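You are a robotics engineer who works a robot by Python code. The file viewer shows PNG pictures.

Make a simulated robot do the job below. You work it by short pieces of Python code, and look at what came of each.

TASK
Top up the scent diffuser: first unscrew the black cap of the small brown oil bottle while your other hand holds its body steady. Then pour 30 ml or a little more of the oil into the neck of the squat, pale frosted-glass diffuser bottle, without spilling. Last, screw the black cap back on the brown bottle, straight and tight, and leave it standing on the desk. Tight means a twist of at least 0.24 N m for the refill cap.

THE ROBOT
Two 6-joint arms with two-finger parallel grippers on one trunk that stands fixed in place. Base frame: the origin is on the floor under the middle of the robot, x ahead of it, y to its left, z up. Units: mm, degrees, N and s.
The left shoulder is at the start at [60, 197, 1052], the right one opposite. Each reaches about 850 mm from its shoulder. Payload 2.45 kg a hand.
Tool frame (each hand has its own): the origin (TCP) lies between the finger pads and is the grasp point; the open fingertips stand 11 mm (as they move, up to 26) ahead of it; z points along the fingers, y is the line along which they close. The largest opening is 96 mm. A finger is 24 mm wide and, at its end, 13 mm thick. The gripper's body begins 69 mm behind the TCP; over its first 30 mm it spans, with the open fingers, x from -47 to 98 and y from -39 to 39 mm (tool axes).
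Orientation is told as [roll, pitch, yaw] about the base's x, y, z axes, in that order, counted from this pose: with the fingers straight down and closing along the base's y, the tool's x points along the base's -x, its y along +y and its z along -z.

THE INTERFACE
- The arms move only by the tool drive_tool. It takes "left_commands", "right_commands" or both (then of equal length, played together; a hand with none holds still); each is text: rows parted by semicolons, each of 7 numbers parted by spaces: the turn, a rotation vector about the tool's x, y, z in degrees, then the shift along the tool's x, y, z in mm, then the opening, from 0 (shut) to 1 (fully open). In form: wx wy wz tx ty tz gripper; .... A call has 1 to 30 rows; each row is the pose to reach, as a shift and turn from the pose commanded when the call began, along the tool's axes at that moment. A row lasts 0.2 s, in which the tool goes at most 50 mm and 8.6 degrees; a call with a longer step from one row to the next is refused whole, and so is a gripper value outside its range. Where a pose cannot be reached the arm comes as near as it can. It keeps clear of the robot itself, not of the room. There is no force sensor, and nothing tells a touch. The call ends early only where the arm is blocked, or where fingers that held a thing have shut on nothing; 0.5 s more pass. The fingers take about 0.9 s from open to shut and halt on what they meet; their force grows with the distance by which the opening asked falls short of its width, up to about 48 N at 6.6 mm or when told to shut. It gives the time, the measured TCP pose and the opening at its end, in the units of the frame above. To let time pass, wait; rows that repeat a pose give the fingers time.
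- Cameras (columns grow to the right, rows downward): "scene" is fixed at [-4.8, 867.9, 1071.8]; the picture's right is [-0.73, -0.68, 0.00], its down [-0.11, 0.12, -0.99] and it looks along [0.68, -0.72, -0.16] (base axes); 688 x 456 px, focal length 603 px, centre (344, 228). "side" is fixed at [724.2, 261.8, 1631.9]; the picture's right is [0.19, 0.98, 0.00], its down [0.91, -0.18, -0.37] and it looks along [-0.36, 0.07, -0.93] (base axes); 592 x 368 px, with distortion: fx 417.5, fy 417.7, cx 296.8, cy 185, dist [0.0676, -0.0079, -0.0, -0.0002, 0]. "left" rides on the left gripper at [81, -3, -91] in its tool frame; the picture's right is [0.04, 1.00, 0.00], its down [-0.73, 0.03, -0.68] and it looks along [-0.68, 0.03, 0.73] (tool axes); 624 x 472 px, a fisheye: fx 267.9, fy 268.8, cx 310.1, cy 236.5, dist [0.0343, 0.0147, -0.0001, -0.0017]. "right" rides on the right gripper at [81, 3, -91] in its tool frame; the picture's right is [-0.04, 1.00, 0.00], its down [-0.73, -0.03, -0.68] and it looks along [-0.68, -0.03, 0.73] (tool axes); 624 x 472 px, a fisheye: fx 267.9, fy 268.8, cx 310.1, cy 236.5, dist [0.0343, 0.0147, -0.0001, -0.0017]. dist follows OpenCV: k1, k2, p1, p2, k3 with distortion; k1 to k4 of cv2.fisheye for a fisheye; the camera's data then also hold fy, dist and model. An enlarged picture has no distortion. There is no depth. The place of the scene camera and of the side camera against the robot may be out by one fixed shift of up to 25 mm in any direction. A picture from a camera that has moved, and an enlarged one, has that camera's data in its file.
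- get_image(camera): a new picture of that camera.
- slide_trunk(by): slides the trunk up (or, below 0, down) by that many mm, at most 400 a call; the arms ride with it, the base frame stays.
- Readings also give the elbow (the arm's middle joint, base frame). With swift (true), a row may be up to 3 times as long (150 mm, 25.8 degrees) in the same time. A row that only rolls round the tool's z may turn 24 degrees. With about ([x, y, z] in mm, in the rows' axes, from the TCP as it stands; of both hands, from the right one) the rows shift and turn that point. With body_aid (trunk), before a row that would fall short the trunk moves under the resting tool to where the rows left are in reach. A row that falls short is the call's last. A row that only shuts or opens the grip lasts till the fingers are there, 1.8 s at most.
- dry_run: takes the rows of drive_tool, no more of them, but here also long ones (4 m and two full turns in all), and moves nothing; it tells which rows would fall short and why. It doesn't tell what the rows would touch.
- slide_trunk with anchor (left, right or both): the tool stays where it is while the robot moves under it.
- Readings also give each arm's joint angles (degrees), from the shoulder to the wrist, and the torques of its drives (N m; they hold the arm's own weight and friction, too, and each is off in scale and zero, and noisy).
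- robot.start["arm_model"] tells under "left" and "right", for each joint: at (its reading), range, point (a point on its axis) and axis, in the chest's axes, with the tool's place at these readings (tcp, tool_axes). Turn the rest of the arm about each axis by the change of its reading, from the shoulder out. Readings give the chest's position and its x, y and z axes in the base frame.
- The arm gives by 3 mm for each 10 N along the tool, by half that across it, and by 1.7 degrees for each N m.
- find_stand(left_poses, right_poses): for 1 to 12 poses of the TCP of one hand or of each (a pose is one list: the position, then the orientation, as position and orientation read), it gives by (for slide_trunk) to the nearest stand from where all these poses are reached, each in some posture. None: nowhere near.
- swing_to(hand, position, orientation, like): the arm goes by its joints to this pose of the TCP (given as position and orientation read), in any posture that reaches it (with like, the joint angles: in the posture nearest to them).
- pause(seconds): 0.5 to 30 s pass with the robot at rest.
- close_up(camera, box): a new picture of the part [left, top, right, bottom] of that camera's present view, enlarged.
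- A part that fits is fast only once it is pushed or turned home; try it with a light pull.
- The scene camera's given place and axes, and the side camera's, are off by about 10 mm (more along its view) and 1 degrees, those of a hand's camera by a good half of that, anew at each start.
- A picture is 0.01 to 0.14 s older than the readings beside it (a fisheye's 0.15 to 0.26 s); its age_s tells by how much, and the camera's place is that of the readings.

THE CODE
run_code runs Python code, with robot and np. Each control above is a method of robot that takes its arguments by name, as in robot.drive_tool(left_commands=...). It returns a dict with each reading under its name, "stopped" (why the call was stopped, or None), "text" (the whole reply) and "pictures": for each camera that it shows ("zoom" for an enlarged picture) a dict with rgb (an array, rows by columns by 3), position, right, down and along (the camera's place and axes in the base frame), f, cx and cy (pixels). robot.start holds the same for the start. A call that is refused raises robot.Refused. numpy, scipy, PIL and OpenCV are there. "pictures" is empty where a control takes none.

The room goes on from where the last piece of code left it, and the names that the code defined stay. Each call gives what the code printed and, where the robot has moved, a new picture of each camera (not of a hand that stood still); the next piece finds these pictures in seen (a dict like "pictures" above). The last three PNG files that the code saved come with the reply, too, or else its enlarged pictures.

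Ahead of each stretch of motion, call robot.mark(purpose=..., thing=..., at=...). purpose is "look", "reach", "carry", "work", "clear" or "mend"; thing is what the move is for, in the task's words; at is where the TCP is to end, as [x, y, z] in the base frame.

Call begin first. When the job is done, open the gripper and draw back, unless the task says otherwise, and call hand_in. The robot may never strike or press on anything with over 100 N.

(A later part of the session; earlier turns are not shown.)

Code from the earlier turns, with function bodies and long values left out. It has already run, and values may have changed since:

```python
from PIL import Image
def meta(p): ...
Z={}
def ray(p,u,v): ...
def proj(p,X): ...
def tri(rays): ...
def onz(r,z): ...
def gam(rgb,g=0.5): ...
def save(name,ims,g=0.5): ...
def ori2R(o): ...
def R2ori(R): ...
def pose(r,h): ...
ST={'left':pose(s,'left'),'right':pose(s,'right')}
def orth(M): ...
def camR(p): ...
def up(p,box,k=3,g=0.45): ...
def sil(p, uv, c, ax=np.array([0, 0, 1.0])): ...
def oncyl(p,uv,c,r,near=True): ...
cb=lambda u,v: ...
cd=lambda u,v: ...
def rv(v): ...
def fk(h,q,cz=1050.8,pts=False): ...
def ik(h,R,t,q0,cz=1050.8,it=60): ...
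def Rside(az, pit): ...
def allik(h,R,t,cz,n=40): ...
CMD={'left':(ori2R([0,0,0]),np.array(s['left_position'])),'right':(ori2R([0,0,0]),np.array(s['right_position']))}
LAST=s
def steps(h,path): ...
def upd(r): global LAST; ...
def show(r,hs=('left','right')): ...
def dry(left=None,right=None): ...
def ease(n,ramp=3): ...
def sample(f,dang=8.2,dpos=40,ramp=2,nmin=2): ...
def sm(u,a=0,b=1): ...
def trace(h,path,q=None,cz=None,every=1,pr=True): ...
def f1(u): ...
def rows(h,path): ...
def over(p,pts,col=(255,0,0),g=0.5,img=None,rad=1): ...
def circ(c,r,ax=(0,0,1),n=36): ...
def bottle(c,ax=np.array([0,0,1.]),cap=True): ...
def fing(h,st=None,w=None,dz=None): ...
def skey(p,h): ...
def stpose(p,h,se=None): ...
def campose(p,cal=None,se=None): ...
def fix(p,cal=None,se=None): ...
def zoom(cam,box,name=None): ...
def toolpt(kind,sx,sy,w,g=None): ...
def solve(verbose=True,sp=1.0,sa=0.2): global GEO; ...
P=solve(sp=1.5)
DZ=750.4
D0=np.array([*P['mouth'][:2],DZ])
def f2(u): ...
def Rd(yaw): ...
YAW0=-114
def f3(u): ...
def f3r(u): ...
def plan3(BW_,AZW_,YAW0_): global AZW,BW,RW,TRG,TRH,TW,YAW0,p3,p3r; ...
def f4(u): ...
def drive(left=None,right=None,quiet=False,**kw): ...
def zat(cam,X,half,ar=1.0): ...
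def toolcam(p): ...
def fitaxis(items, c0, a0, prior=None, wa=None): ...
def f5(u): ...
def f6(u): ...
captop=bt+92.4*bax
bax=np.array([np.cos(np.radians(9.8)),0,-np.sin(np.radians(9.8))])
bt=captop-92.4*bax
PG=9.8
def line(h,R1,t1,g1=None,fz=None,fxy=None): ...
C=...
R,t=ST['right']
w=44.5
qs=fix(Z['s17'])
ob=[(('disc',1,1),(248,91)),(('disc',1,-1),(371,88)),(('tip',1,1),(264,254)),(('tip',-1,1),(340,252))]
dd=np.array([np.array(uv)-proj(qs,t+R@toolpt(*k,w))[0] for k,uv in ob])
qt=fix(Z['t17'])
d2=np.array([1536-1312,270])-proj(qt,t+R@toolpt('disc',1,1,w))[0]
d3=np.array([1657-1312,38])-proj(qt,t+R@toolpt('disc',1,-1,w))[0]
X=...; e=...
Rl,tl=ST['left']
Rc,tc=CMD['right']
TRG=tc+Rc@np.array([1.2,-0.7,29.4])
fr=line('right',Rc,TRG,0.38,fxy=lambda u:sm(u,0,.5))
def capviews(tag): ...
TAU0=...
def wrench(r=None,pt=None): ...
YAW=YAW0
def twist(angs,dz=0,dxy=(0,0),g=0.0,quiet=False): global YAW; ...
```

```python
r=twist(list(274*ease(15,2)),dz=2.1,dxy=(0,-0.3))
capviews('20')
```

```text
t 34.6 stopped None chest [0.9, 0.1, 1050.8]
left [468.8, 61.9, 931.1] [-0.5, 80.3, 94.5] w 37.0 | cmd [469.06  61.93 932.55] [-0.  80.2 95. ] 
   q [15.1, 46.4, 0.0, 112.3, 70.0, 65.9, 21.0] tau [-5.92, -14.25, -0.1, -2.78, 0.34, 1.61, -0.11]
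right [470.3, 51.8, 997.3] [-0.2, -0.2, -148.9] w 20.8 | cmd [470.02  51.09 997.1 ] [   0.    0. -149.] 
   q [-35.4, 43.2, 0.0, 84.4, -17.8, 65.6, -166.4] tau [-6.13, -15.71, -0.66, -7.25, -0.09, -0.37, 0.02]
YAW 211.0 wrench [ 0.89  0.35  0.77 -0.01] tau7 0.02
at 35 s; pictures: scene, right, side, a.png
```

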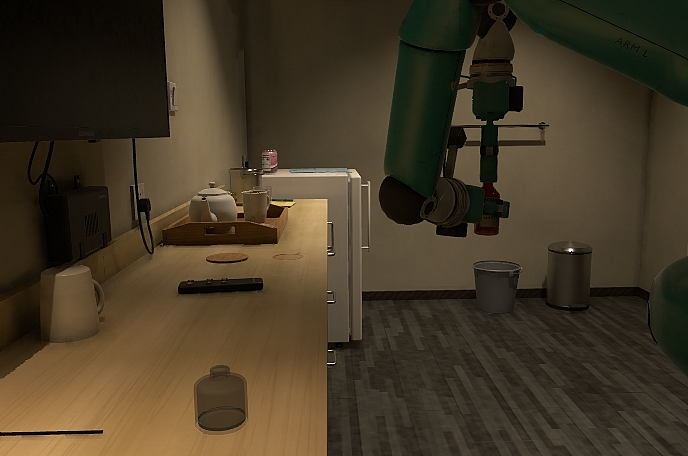

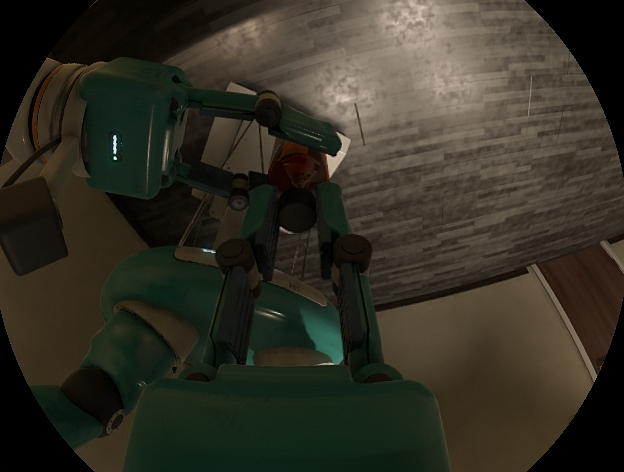

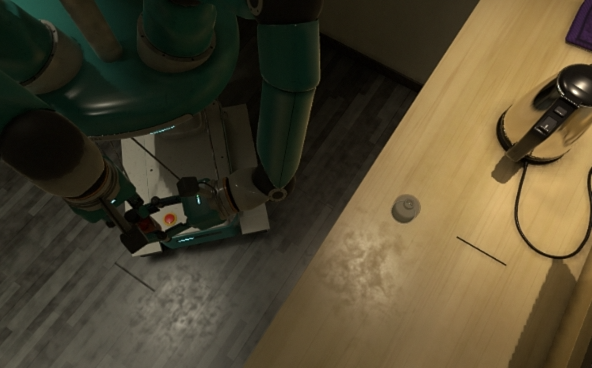

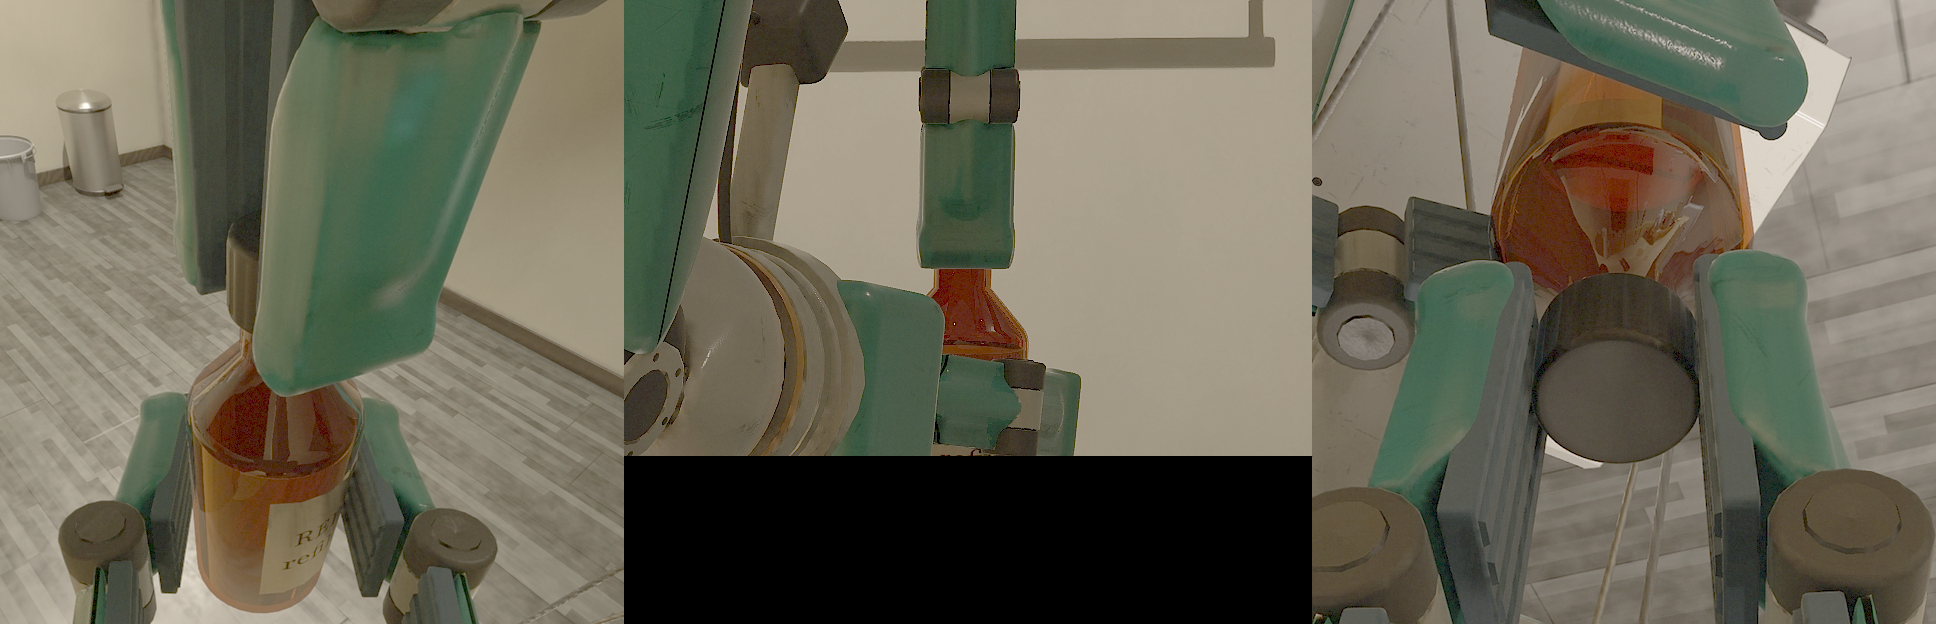

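```python
OFFPOSE={h:(CMD[h][0].copy(),CMD[h][1].copy()) for h in CMD}
Rc,tc=CMD['right']
robot.mark(purpose='work',thing='black cap',at=(tc+[0,0,3]).round(1).tolist())
r=drive(right=[(Rc,tc+[0,0,1.5],0.0),(Rc,tc+[0,0,3],0.0)]);print(wrench())
capviews('21')
```

```text
t 35.3 stopped None chest [0.9, 0.1, 1050.8]
left [468.8, 62.4, 933.4] [-1.4, 80.3, 93.5] w 37.0 | cmd [469.06  61.93 932.55] [-0.  80.2 95. ] 
   q [15.0, 46.3, 0.0, 112.4, 70.0, 65.9, 21.0] tau [-4.85, -13.41, 0.2, -3.14, 0.3, 0.47, 0.02]
right [469.5, 52.0, 998.7] [-0.1, -0.1, -149.0] w 20.8 | cmd [ 470.02   51.09 1000.1 ] [   0.    0. -149.] 
   q [-35.4, 43.0, 0.0, 84.5, -17.8, 65.6, -166.2] tau [-5.66, -17.39, -0.81, -7.8, 0.03, 0.05, -0.06]
[-0.88 -0.45  5.45  0.06]
at 35 s; pictures: scene, side, a.png
```

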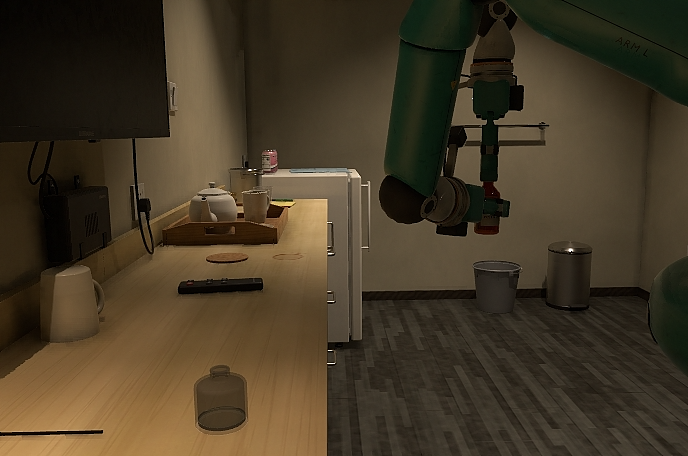

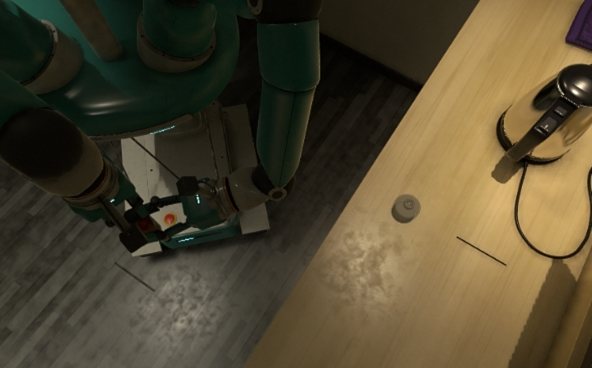

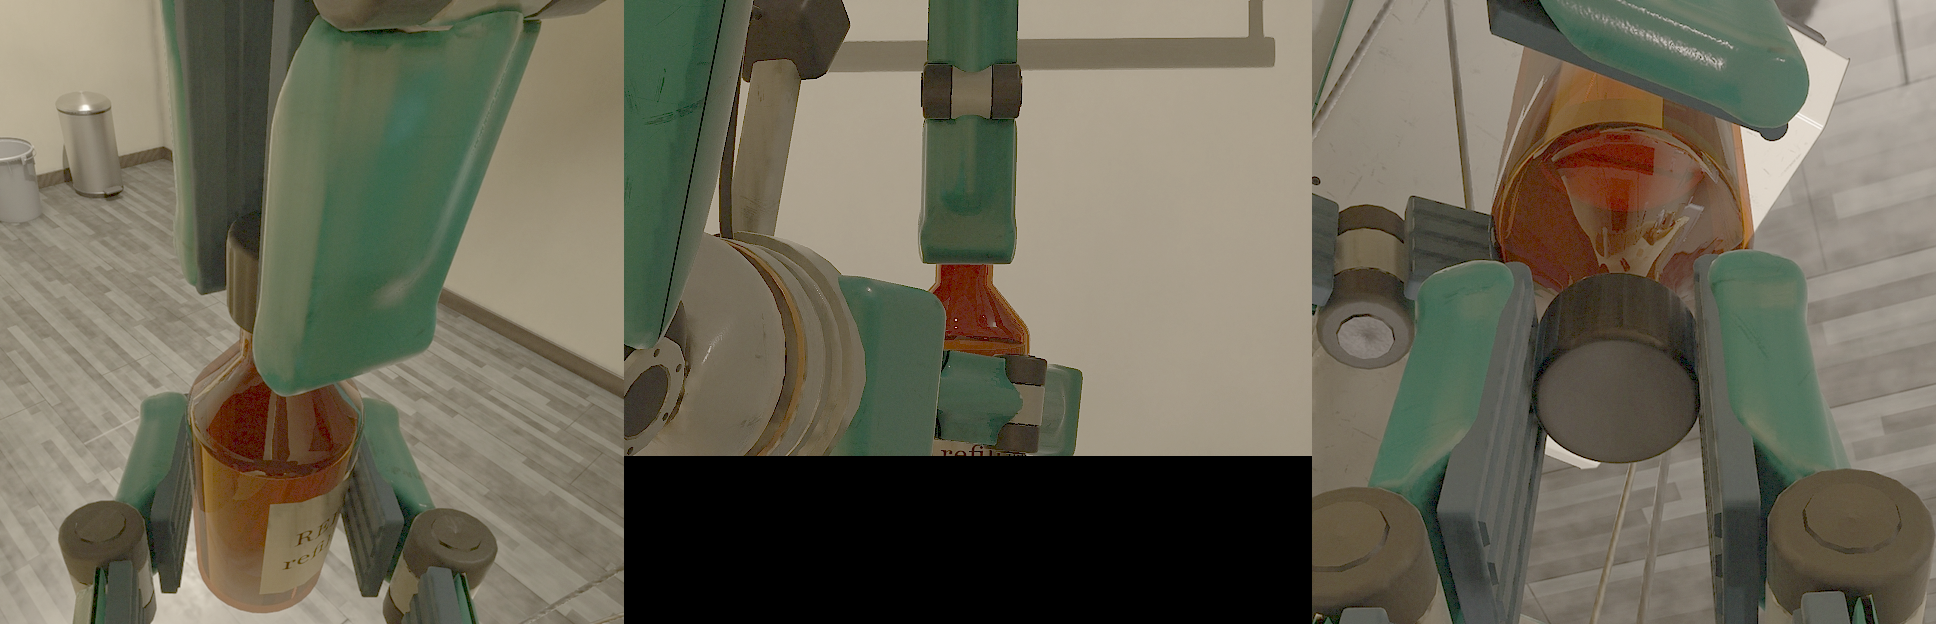

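```python
Rc,tc=OFFPOSE['right'];tc=tc+[0,0,-0.2]
robot.mark(purpose='work',thing='black cap',at=tc.round(1).tolist())
p=[(Rc,tc,0.0),(Rc,tc,0.36)]+[(Rd(YAW-310*u),tc,0.36) for u in ease(15,1)]
p+=[(p[-1][0],tc,0.0)];print(steps('right',p))
r=drive(right=p);YAW-=310;print(wrench())
capviews('22')
```

```text
(np.float64(22.14), np.float64(3.2), 18)
t 40.0 stopped None chest [0.8, 0.1, 1050.8]
left [470.2, 60.8, 930.9] [-1.1, 80.1, 93.8] w 37.0 | cmd [469.06  61.93 932.55] [-0.  80.2 95. ] 
   q [14.9, 46.4, 0.0, 112.4, 70.0, 65.6, 21.0] tau [-5.27, -15.37, 0.32, -3.51, 0.76, 1.77, -0.04]
right [470.2, 51.7, 997.1] [0.0, -0.1, -98.9] w 20.8 | cmd [470.02  51.09 996.9 ] [  0.   0. -99.] 
   q [-35.5, 43.1, 0.0, 84.5, -18.0, 65.5, 143.9] tau [-5.32, -14.91, -0.64, -6.37, -0.07, 0.02, 0.01]
[-0.42 -0.76 -0.56 -0.01]
at 40 s; pictures: scene, right, side, a.png
```

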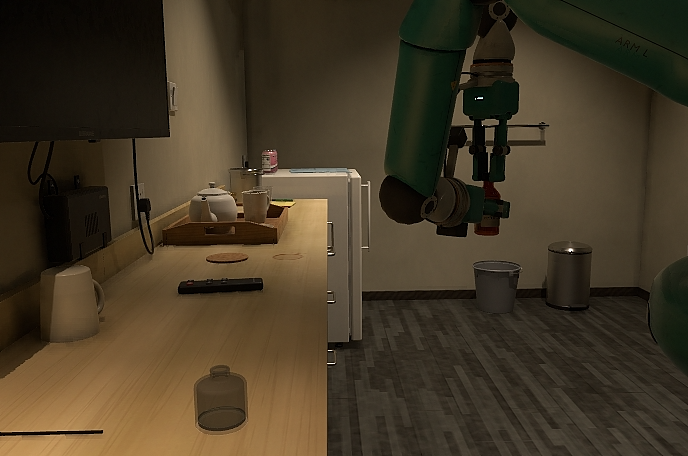

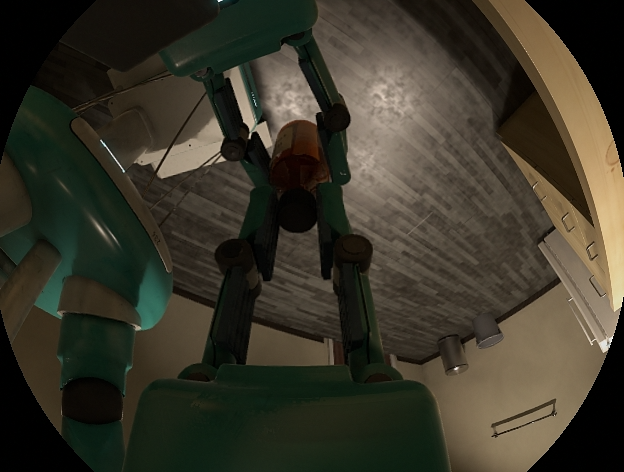

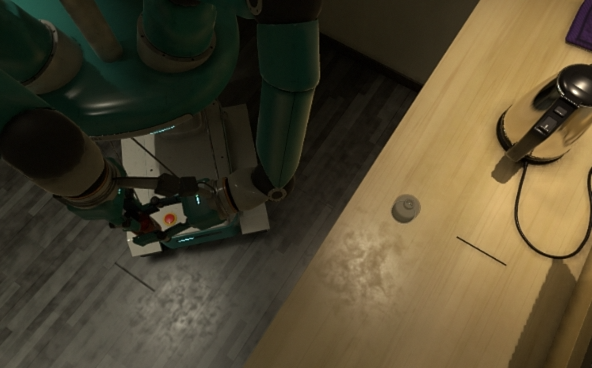

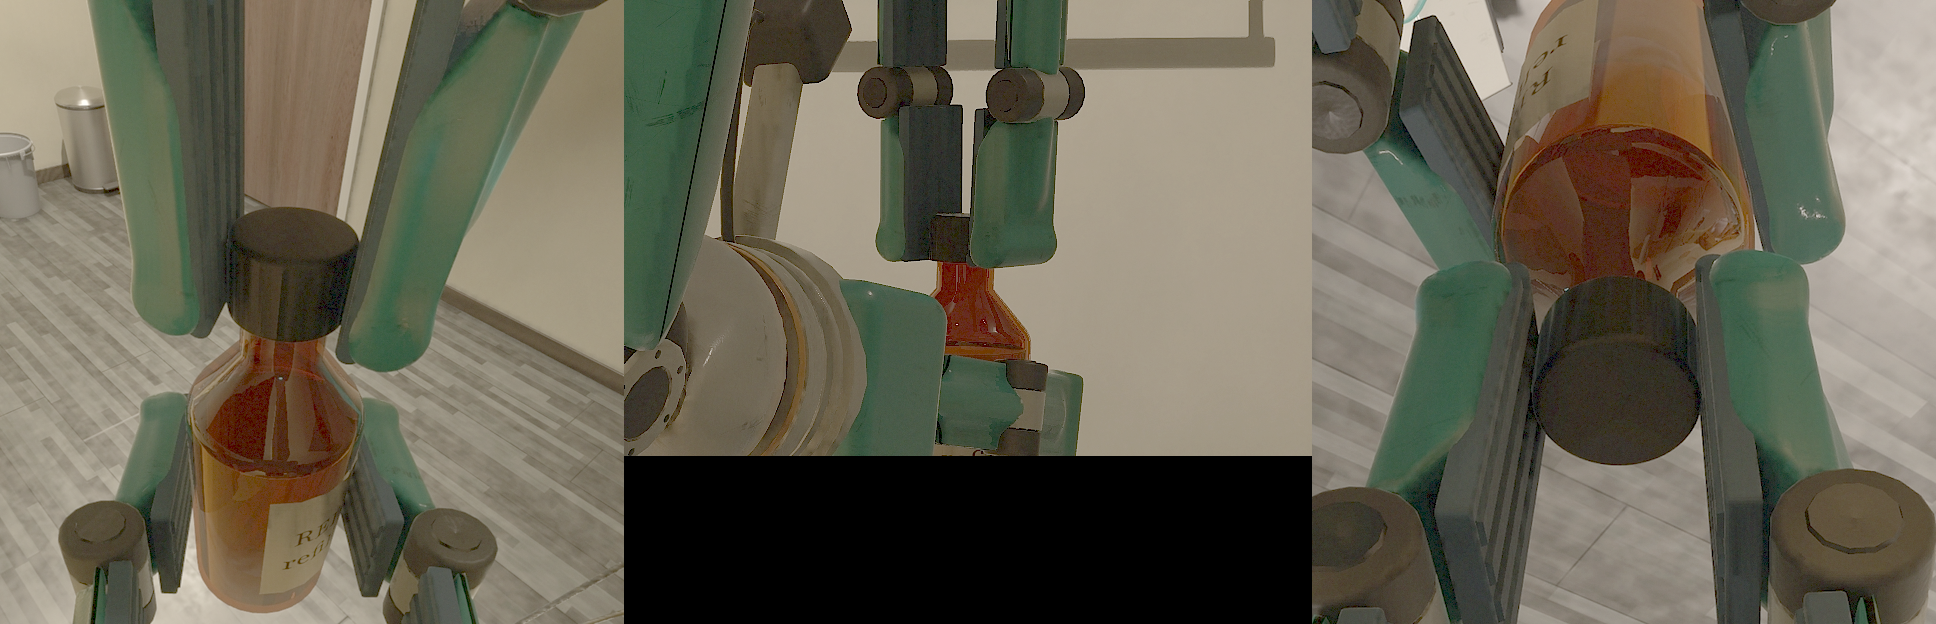

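```python
Rc,tc=CMD['right'];tc=tc.copy();Z332=tc.copy()
robot.mark(purpose='work',thing='black cap',at=(tc+[0,0,5.3]).round(1).tolist())
p=[(Rd(YAW+310*u),tc+[0,0,2.3*u+3*sm(u,0.75,1)],0.0) for u in ease(16,2)];print(steps('right',p))
r=drive(right=p);YAW+=310;print(wrench())
capviews('23')
```

```text
(np.float64(22.14), np.float64(1.4), 16)
t 43.6 stopped None chest [0.9, 0.1, 1050.8]
left [470.5, 61.2, 931.1] [-0.9, 80.1, 94.0] w 37.0 | cmd [469.06  61.93 932.55] [-0.  80.2 95. ] 
   q [15.0, 46.4, 0.0, 112.3, 70.0, 65.7, 21.0] tau [-5.97, -14.58, -0.09, -3.21, 0.58, 1.61, 0.05]
right [470.5, 52.2, 1002.6] [0.0, -0.1, -148.8] w 20.8 | cmd [ 470.02   51.09 1002.2 ] [   0.    0. -149.] 
   q [-35.7, 42.8, 0.0, 84.0, -17.7, 66.3, -166.5] tau [-5.49, -15.02, -0.55, -7.29, 0.02, -0.19, 0.05]
[ 0.02  0.13  0.42 -0.05]
at 44 s; pictures: scene, right, side, a.png
```

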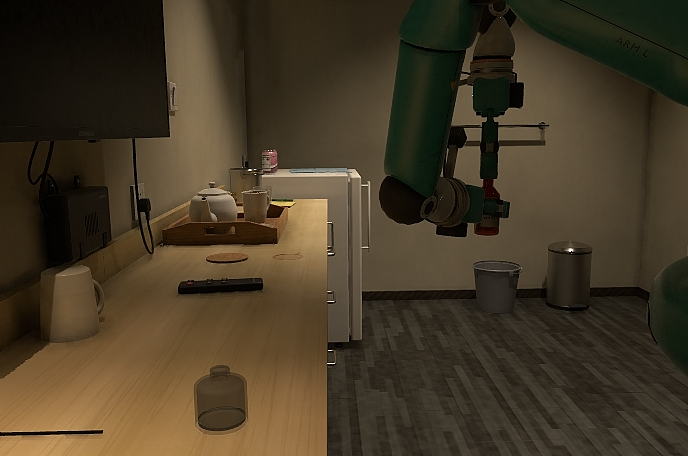

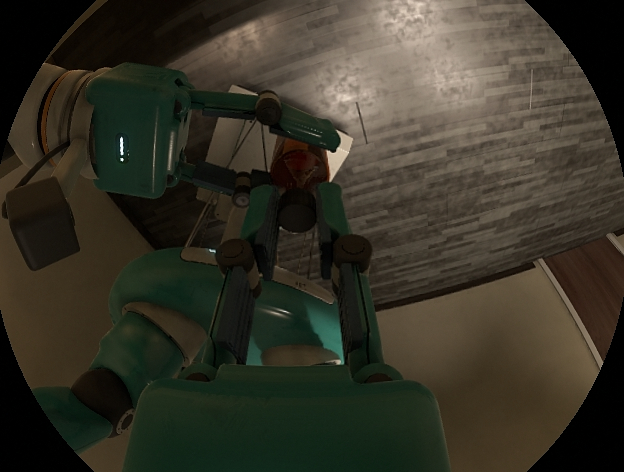

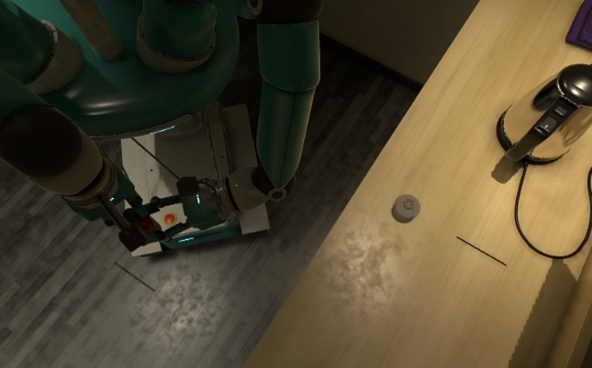

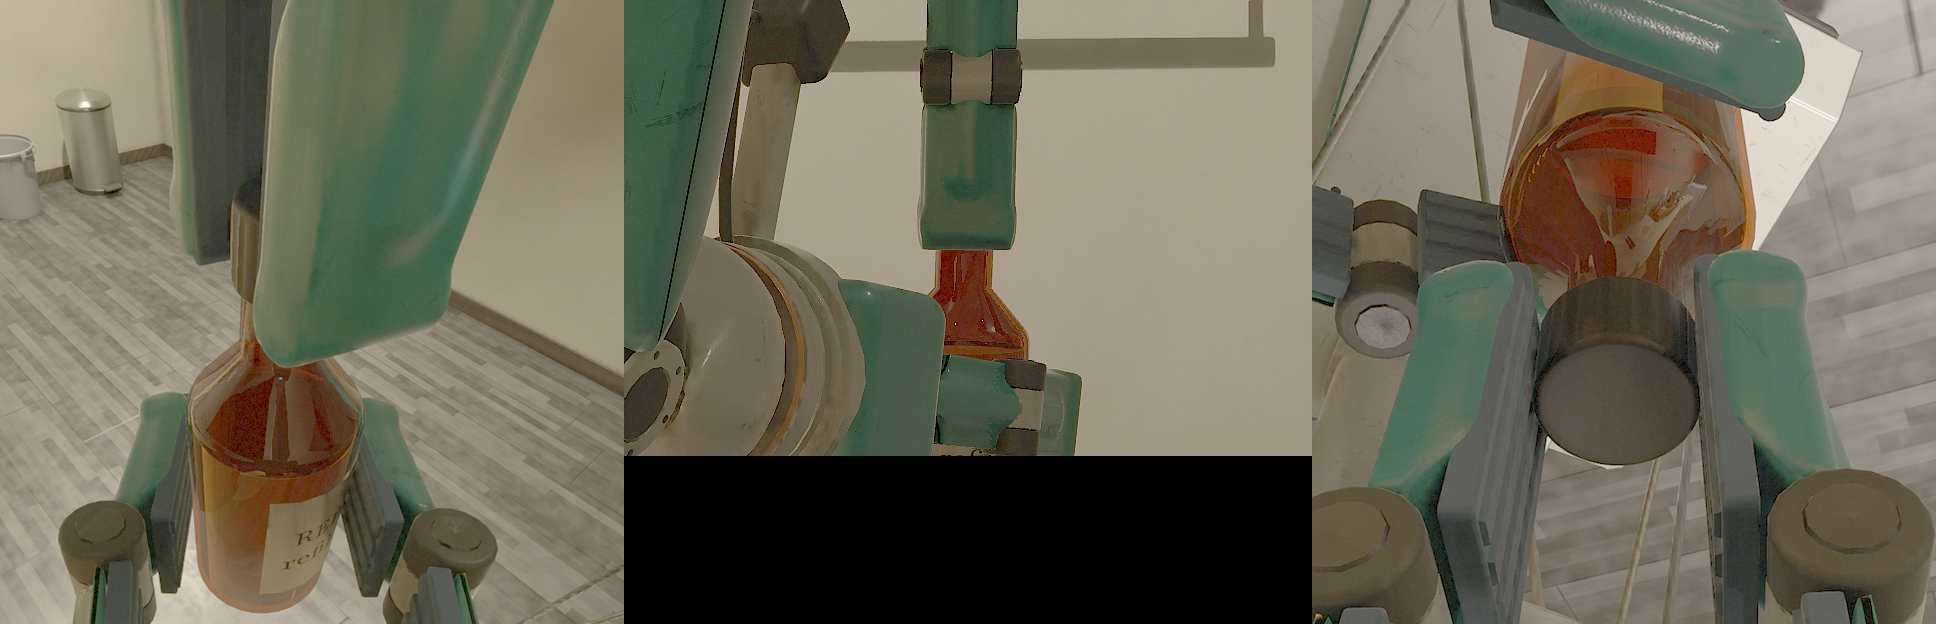

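```python
OFF2={h:(CMD[h][0].copy(),CMD[h][1].copy()) for h in CMD}
Rc,tc=OFF2['right']
robot.mark(purpose='carry',thing='black cap',at=(tc+[0,0,20]).round(1).tolist())
r=drive(right=[(Rc,tc+[0,0,z],0.0) for z in(2,6,12,17,20)]);print(wrench())
capviews('24')
Z['l25']=zoom('left',[285,85,380,180]);Z['s25']=zat('scene',C,38);Z['r25']=zat('right',C,40)
Image.fromarray(np.hstack([gam(Z['l25']['rgb'],.4),up(Z['s25'],[244,124,444,332],3,.5),gam(Z['r25']['rgb'],.4)])).save('b.png')
```

```text
t 44.9 stopped None chest [0.8, 0.1, 1050.8]
left [470.4, 61.2, 931.1] [-0.9, 80.1, 94.0] w 37.0 | cmd [469.06  61.93 932.55] [-0.  80.2 95. ] 
   q [15.0, 46.4, 0.0, 112.3, 70.0, 65.7, 21.0] tau [-5.36, -14.65, -0.12, -3.31, 0.53, 1.69, -0.04]
right [470.2, 52.2, 1023.0] [0.0, 0.0, -149.1] w 20.8 | cmd [ 470.02   51.09 1022.2 ] [   0.    0. -149.] 
   q [-36.3, 42.0, 0.0, 81.6, -17.2, 69.5, -166.8] tau [-5.39, -14.58, -0.74, -7.37, -0.14, -0.14, 0.01]
[ 0.32 -0.42  0.19 -0.01]
at 45 s; pictures: scene, right, side, a.png, b.png
```

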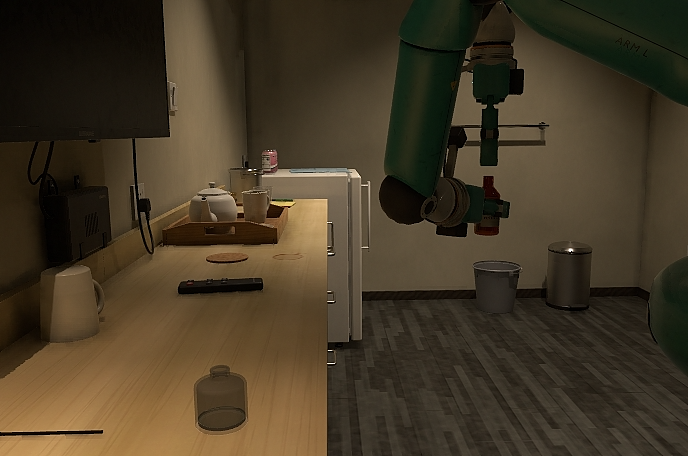

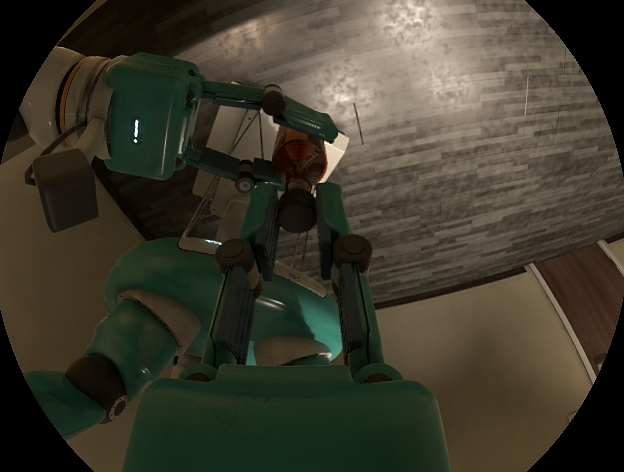

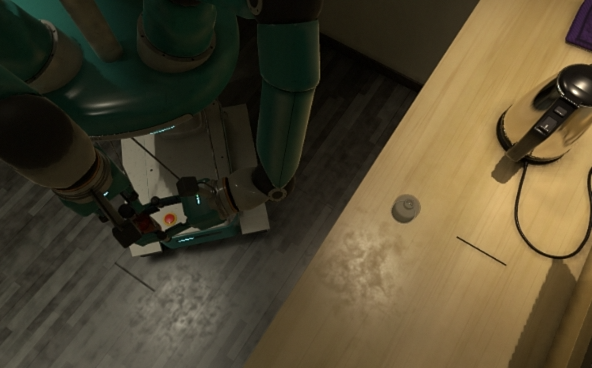

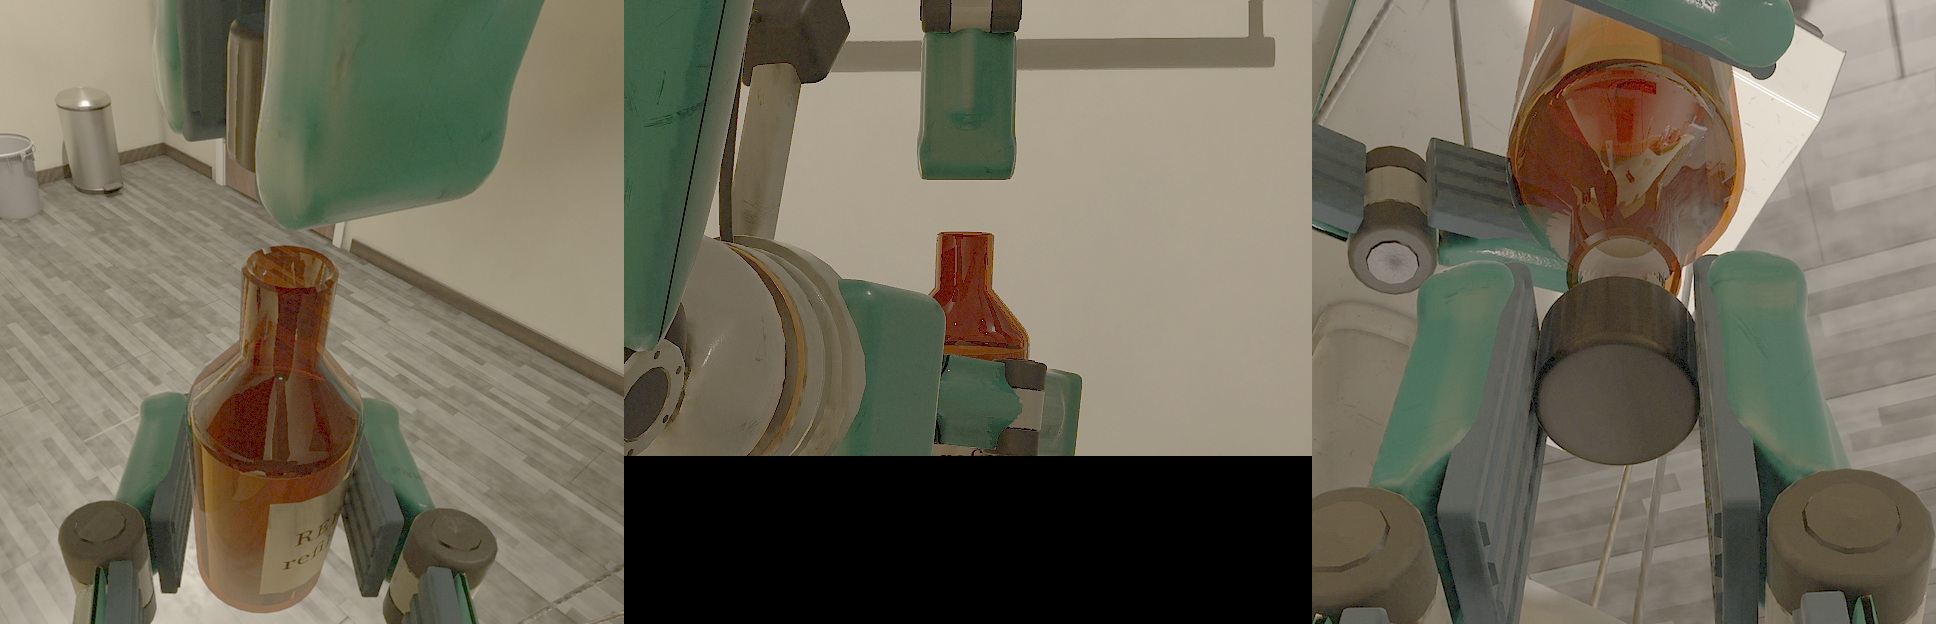

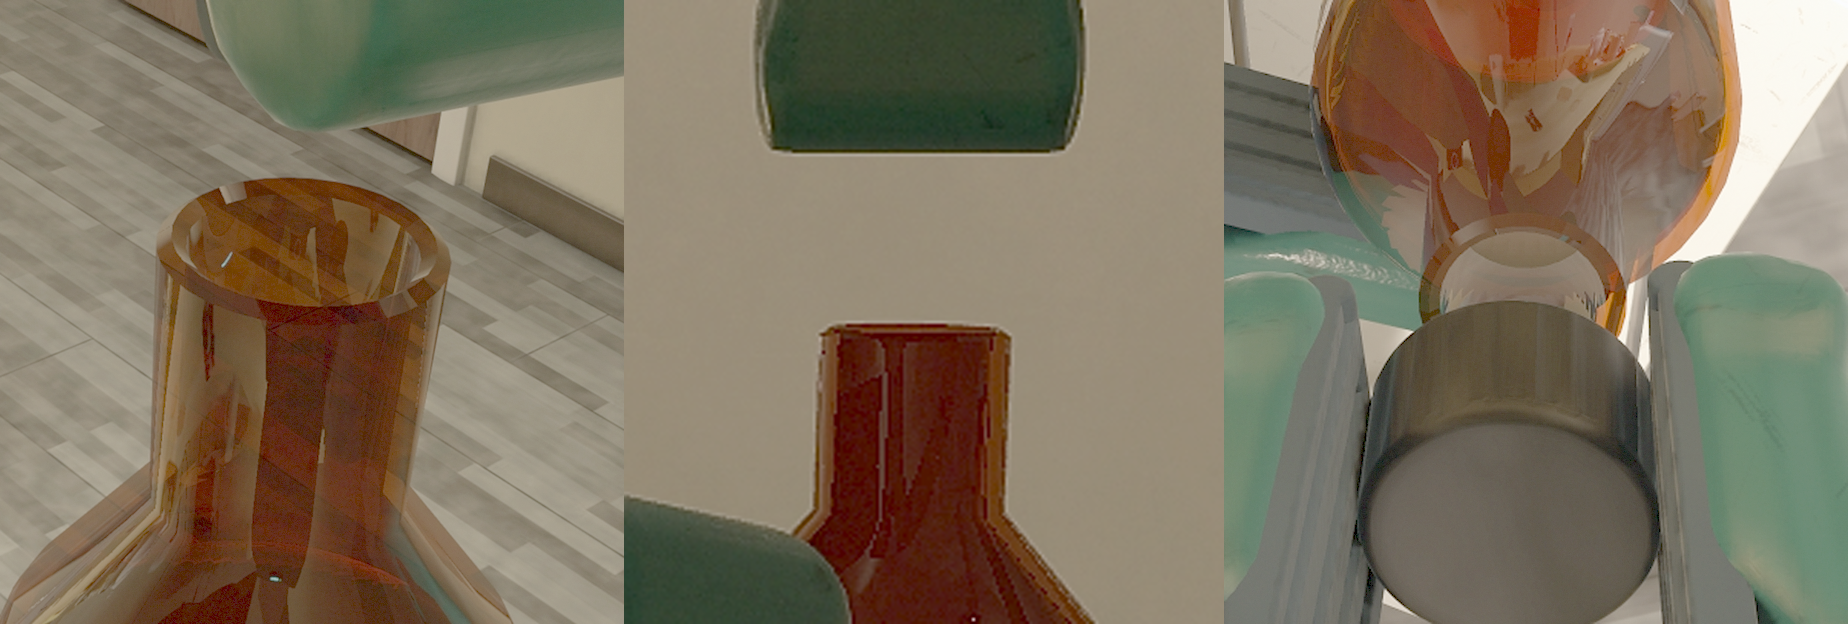

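```python
def Vcap(th,rin=17.3):
    z=np.arange(3.35,90,0.1);r=np.interp(z,[3.3,59.3,62.3,73.6,90],[rin,rin,rin-1,6.6,6.6])
    x=6.6-(90-z)/np.tan(np.radians(th));c=np.clip(x/r,-1,1)
    return (r*r*(np.arccos(c)-c*np.sqrt(1-c*c))).sum()*0.1/1000
print('V0',np.pi*17.3**2*53.9/1000,[(th,round(Vcap(th),1)) for th in(50,55,60,65,68,70,72,75,78,80,82,84,86,88,90,92)])
DP=np.array([(27,0),(27,44),(25,48),(20,50.5),(10.4,54),(10.4,61),(7,61)])
BP=np.array([(18.85,0),(18.85,59.5),(17.9,62.7),(8.2,74),(8.2,90)])
def dens(Q): return np.vstack([np.linspace(a,b,60) for a,b in zip(Q,Q[1:])])
def clear(th,back,H):
    b=np.array([np.sin(np.radians(th)),np.cos(np.radians(th))]);n=np.array([b[1],-b[0]])
    Q=dens(BP);X=np.array([-back,61+H])+np.outer(Q[:,1]-90,b)+np.outer(Q[:,0]-8.2,n);D=dens(DP)*[-1,1]
    return round(np.sqrt(((X[:,None]-D[None])**2).sum(2)).min(),1),round(X[:,1].min(),1)
for th in(55,60,65,70,75,80,85,90): print(th,[(H,clear(th,3,H)[0]) for H in(3,4,5,6,8,10,14)])
pts=np.vstack([circ(D0+[0,0,z],r_,n=90) for r_,z in DP]);save('a.png',[over(Z['sd2'],pts,rad=0)],1)
nrm=np.cross(bax,[0,1,0]);LIP=bt+90*bax+8.2*nrm;print(LIP)
MO=P['mouth'].copy();AZP=-72;fw=np.array([np.cos(np.radians(AZP)),np.sin(np.radians(AZP)),0])
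def pourpose(th,back,H,off=np.zeros(3)):
    R=Rside(AZP,th+PG);return R,MO+off-back*fw+[0,0,H]-R@LIP
RP,TP=pourpose(50,6,32);print(TP)
Rc,tc=CMD['left'];tc=tc.copy()
def f7(u):
    t=tc+(TP-tc)*sm(u,0,1)
    t[2]=tc[2]+(TP[2]-tc[2])*sm(u,0.5,1)
    return Rside(-85+(AZP+85)*sm(u,0.1,0.8),PG+50*sm(u,0.2,1)),t,0.0
p7=[f7(u) for u in np.linspace(0,1,25)[1:]];print(steps('left',p7));trace('left',p7)
print(dry(left=p7+[(*pourpose(th,3,H),0.0) for th,H in[(60,14),(70,8),(80,5),(92,4)]]))
```

```text
V0 50.67932759928673 [(50, np.float64(61.4)), (55, np.float64(60.8)), (60, np.float64(59.3)), (65, np.float64(57.0)), (68, np.float64(54.9)), (70, np.float64(53.1)), (72, np.float64(51.0)), (75, np.float64(46.5)), (78, np.float64(40.8)), (80, np.float64(36.6)), (82, np.float64(32.3)), (84, np.float64(28.0)), (86, np.float64(23.7)), (88, np.float64(19.5)), (90, np.float64(15.4)), (92, np.float64(11.6))]
55 [(3, np.float64(0.0)), (4, np.float64(0.0)), (5, np.float64(0.0)), (6, np.float64(0.1)), (8, np.float64(0.1)), (10, np.float64(0.1)), (14, np.float64(0.0))]
60 [(3, np.float64(0.0)), (4, np.float64(0.0)), (5, np.float64(0.1)), (6, np.float64(0.1)), (8, np.float64(0.1)), (10, np.float64(0.1)), (14, np.float64(1.7))]
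65 [(3, np.float64(0.0)), (4, np.float64(0.1)), (5, np.float64(0.0)), (6, np.float64(0.1)), (8, np.float64(0.0)), (10, np.float64(1.1)), (14, np.float64(4.5))]
70 [(3, np.float64(0.0)), (4, np.float64(0.0)), (5, np.float64(0.1)), (6, np.float64(0.6)), (8, np.float64(2.2)), (10, np.float64(3.9)), (14, np.float64(7.2))]
75 [(3, np.float64(1.0)), (4, np.float64(1.9)), (5, np.float64(2.4)), (6, np.float64(3.2)), (8, np.float64(4.9)), (10, np.float64(6.6)), (14, np.float64(10.0))]
80 [(3, np.float64(1.7)), (4, np.float64(2.7)), (5, np.float64(3.6)), (6, np.float64(4.6)), (8, np.float64(6.6)), (10, np.float64(8.6)), (14, np.float64(12.5))]
85 [(3, np.float64(2.3)), (4, np.float64(3.3)), (5, np.float64(4.3)), (6, np.float64(5.3)), (8, np.float64(7.3)), (10, np.float64(9.3)), (14, np.float64(13.3))]
90 [(3, np.float64(3.0)), (4, np.float64(4.0)), (5, np.float64(5.0)), (6, np.float64(6.0)), (8, np.float64(8.0)), (10, np.float64(10.0)), (14, np.float64(14.0))]
[50.19  0.1  11.8 ]
[471.4  591.85 827.62]
(np.float64(4.01), np.float64(33.1), 24)
0 [469.  65. 933.] [ 15.  47.   0. 112.  70.  66.  21.] e0.0 wr [450. 282. 970.] el [ 318.  334. 1220.]
1 [469.  72. 933.] [ 16.  46.   0. 112.  68.  66.  22.] e0.0 wr [450. 290. 970.] el [ 316.  339. 1220.]
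2 [469.  85. 933.] [ 18.  46.   0. 111.  67.  67.  23.] e0.0 wr [450. 302. 970.] el [ 312.  345. 1219.]
3 [469. 101. 933.] [ 20.  45.   0. 110.  65.  69.  23.] e0.0 wr [449. 319. 970.] el [ 308.  354. 1218.]
4 [469. 121. 933.] [ 23.  45.   0. 109.  63.  70.  24.] e0.0 wr [447. 339. 970.] el [ 302.  364. 1217.]
5 [469. 145. 933.] [ 25.  44.   0. 108.  60.  71.  26.] e0.0 wr [445. 361. 972.] el [ 294.  375. 1217.]
6 [470. 171. 933.] [ 28.  43.   0. 106.  57.  73.  28.] e0.0 wr [442. 386. 977.] el [ 285.  385. 1218.]
7 [470. 199. 933.] [ 31.  42.   0. 104.  54.  73.  30.] e0.0 wr [438. 412. 984.] el [ 275.  395. 1220.]
8 [470. 230. 933.] [ 34.  41.   0. 101.  51.  74.  32.] e0.0 wr [435. 440. 993.] el [ 265.  404. 1222.]
9 [470. 261. 933.] [36. 40.  0. 98. 48. 75. 35.] e0.0 wr [ 431.  467. 1004.] el [ 255.  411. 1224.]
10 [470. 294. 933.] [38. 39.  0. 94. 45. 76. 38.] e0.0 wr [ 428.  495. 1016.] el [ 247.  418. 1225.]
11 [470. 327. 933.] [41. 39.  0. 90. 41. 77. 41.] e0.0 wr [ 426.  522. 1028.] el [ 240.  424. 1225.]
12 [470. 360. 930.] [43. 39.  0. 85. 38. 78. 43.] e0.0 wr [ 424.  547. 1039.] el [ 235.  430. 1222.]
13 [471. 393. 925.] [44. 40.  0. 80. 35. 79. 46.] e0.0 wr [ 422.  572. 1046.] el [ 233.  436. 1215.]
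14 [471. 424. 916.] [46. 41.  0. 75. 31. 80. 47.] e0.0 wr [ 422.  594. 1050.] el [ 233.  443. 1205.]
15 [471. 454. 905.] [47. 44.  0. 69. 28. 81. 49.] e0.0 wr [ 423.  615. 1051.] el [ 234.  449. 1192.]
16 [471. 483. 893.] [48. 46.  0. 62. 25. 82. 51.] e0.0 wr [ 424.  633. 1049.] el [ 237.  455. 1176.]
17 [471. 509. 880.] [49. 50.  0. 56. 22. 83. 52.] e0.0 wr [ 426.  650. 1045.] el [ 241.  461. 1158.]
18 [471. 532. 867.] [50. 53.  0. 49. 20. 85. 53.] e0.0 wr [ 428.  664. 1040.] el [ 245.  465. 1138.]
19 [471. 553. 855.] [51. 57.  0. 41. 17. 87. 54.] e0.0 wr [ 431.  676. 1035.] el [ 250.  468. 1116.]
20 [471. 569. 844.] [51. 61.  0. 33. 15. 89. 54.] e0.0 wr [ 433.  685. 1029.] el [ 254.  470. 1091.]
21 [471. 581. 835.] [52. 66.  0. 23. 14. 93. 55.] e0.0 wr [ 435.  692. 1024.] el [ 259.  469. 1063.]
22 [471. 589. 830.] [ 52.  77.   0.   2.  13. 104.  58.] e1.9 wr [ 435.  691. 1010.] el [ 266.  458. 1000.]
23 [471. 592. 828.] [ 52.  77.   0.   2.  13. 103.  57.] e3.4 wr [ 434.  692. 1013.] el [ 266.  459. 1002.]
every row is in reach
at 45 s; pictures: scene, side, a.png
```

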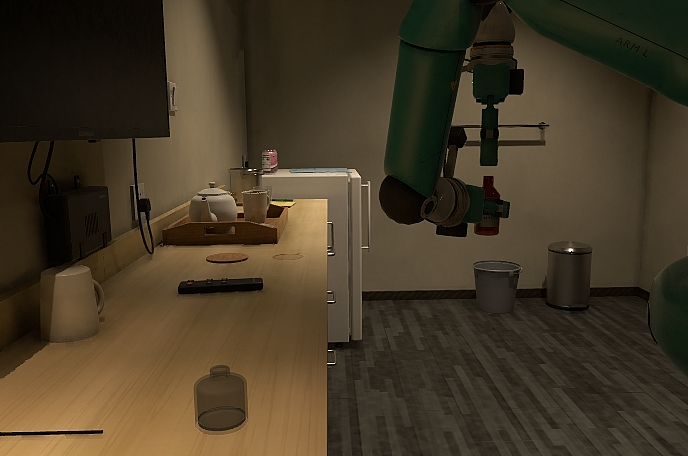

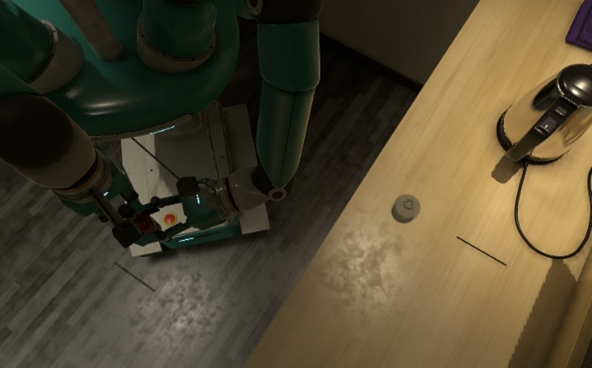

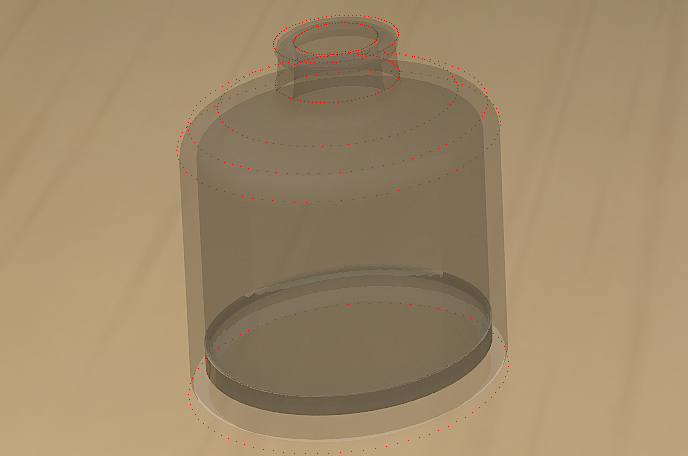

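```python
MT=bt+90*bax
def Rpour(az,th,psi):
    R=Rside(az,th+PG);return rv(R@bax*psi)@R
AZP=-92;PSI=25
fw=np.array([np.cos(np.radians(AZP)),np.sin(np.radians(AZP)),0]);lf=np.cross([0,0,1],fw)
OFF=np.zeros(3)
def pourpose(th,back,H):
    R=Rpour(AZP,th,PSI);n=np.cos(np.radians(th))*fw-np.sin(np.radians(th))*np.array([0,0,1])
    return R,MO+OFF-back*fw+[0,0,H]-8.2*n-R@MT
for th,H in[(50,30),(60,20),(70,9),(80,5),(90,4)]:
    R,t=pourpose(th,3,H);print(th,t,R[:,2],ik('left',R,t,[45,50,0,60,0,60,60]))
cloud=np.vstack([circ(bt+bax*h,r_,bax,24) for r_,h in dens(BP)[::6]]+[[[x,y,z] for x in(-12,12) for y in(-32,-19,19,32) for z in(26,10,-10)],[[x,y,z] for x in(-47,25) for y in(-39,0,39) for z in(-69,-110)]])
DD=dens(DP)
def clr(R,t):
    X=t+cloud@R.T;rz=np.stack([np.hypot(*(X-D0)[:,:2].T),X[:,2]-DZ],1)
    return round(np.sqrt(((rz[:,None]-DD[None])**2).sum(2)).min(),1),round(rz[:,1].min(),1)
THH=57;RP,TP=pourpose(THH,6,26)
def f7(u):
    a=sm(u,0,0.95)
    t=tc+(TP-tc)*a+np.array([-45,0,0])*np.sin(np.pi*u**2)
    t[2]=tc[2]+(TP[2]-tc[2])*sm(u,0.5,1)
    return Rpour(-85+(AZP+85)*u,THH*sm(u,0.15,1),PSI*sm(u,0.25,0.9)),t,0.0
p7=[f7(u) for u in np.linspace(0,1,29)[1:]];print(steps('left',p7));trace('left',p7,every=2)
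print([clr(R,t) for R,t,g in p7[14:]])
print(dry(left=p7+[(*pourpose(th,3,H),0.0) for th,H in[(70,8),(92,4)]]))
```

```text
50 [485.23 590.97 824.79] [ 0.4  -0.46 -0.79] (array([55.15, 57.84,  0.  , 44.65, 25.98, 73.02, 32.86]), np.float64(0.0023821708537595317))
60 [485.3  592.99 823.47] [ 0.41 -0.31 -0.86] (array([53.33, 50.47,  0.  , 59.19, 22.65, 57.62, 29.04]), np.float64(0.00016762035017225407))
70 [485.32 593.47 821.38] [ 0.41 -0.16 -0.9 ] (array([51.27, 45.08,  0.  , 70.99, 19.13, 42.61, 27.25]), np.float64(0.0003571937622481184))
80 [485.28 592.39 826.23] [ 0.42 -0.   -0.91] (array([48.8 , 40.37,  0.  , 81.34, 13.33, 28.25, 29.09]), np.float64(0.01611720279203966))
90 [485.19 589.8  833.76] [ 0.42  0.16 -0.89] (array([46.02, 36.71,  0.  , 90.44, -2.42, 14.66, 41.71]), np.float64(0.000246656134118776))
(np.float64(4.03), np.float64(30.2), 28)
0 [469.  64. 933.] [ 15.  47.   0. 112.  69.  66.  21.] e0.0 wr [451. 282. 970.] el [ 318.  334. 1220.]
2 [468.  81. 933.] [ 17.  46.   0. 111.  66.  68.  23.] e0.0 wr [452. 299. 970.] el [ 314.  343. 1219.]
4 [466. 111. 933.] [ 21.  45.   0. 109.  62.  70.  25.] e0.0 wr [452. 329. 971.] el [ 306.  359. 1217.]
6 [463. 153. 933.] [ 26.  44.   0. 106.  55.  73.  28.] e0.0 wr [451. 370. 979.] el [ 292.  376. 1218.]
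8 [459. 204. 933.] [ 30.  42.   0. 102.  49.  75.  32.] e0.0 wr [446. 417. 993.] el [ 274.  393. 1223.]
10 [454. 260. 933.] [35. 39.  0. 98. 43. 77. 35.] e0.0 wr [ 434.  466. 1012.] el [ 254.  409. 1229.]
12 [449. 320. 933.] [40. 37.  0. 93. 38. 77. 37.] e0.0 wr [ 419.  514. 1034.] el [ 234.  421. 1234.]
14 [443. 380. 931.] [45. 35.  0. 88. 33. 77. 38.] e0.0 wr [ 401.  558. 1055.] el [ 218.  431. 1236.]
16 [439. 437. 920.] [49. 36.  0. 83. 30. 76. 36.] e0.0 wr [ 383.  597. 1063.] el [ 207.  442. 1230.]
18 [437. 490. 902.] [52. 38.  0. 77. 28. 72. 34.] e0.0 wr [ 368.  628. 1061.] el [ 202.  454. 1218.]
20 [439. 535. 880.] [55. 41.  0. 72. 27. 69. 31.] e0.0 wr [ 359.  651. 1050.] el [ 201.  465. 1200.]
22 [446. 569. 858.] [56. 44.  0. 67. 27. 65. 29.] e0.0 wr [ 359.  668. 1036.] el [ 204.  474. 1180.]
24 [458. 590. 839.] [56. 48.  0. 61. 26. 63. 28.] e0.0 wr [ 368.  676. 1022.] el [ 212.  478. 1160.]
26 [476. 596. 828.] [55. 51.  0. 57. 24. 62. 29.] e0.0 wr [ 386.  675. 1014.] el [ 223.  477. 1144.]
27 [485. 596. 827.] [54. 53.  0. 54. 23. 63. 30.] e0.0 wr [ 396.  675. 1013.] el [ 229.  476. 1137.]
[(np.float64(137.6), np.float64(129.2)), (np.float64(127.1), np.float64(124.4)), (np.float64(104.4), np.float64(117.5)), (np.float64(80.8), np.float64(108.9)), (np.float64(58.8), np.float64(99.2)), (np.float64(40.7), np.float64(88.8)), (np.float64(30.3), np.float64(78.0)), (np.float64(27.2), np.float64(67.3)), (np.float64(27.7), np.float64(57.2)), (np.float64(26.1), np.float64(48.0)), (np.float64(22.4), np.float64(40.0)), (np.float64(17.7), np.float64(33.8)), (np.float64(13.0), np.float64(29.8)), (np.float64(9.8), np.float64(28.4))]
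every row is in reach
at 45 s; pictures: scene, side
```

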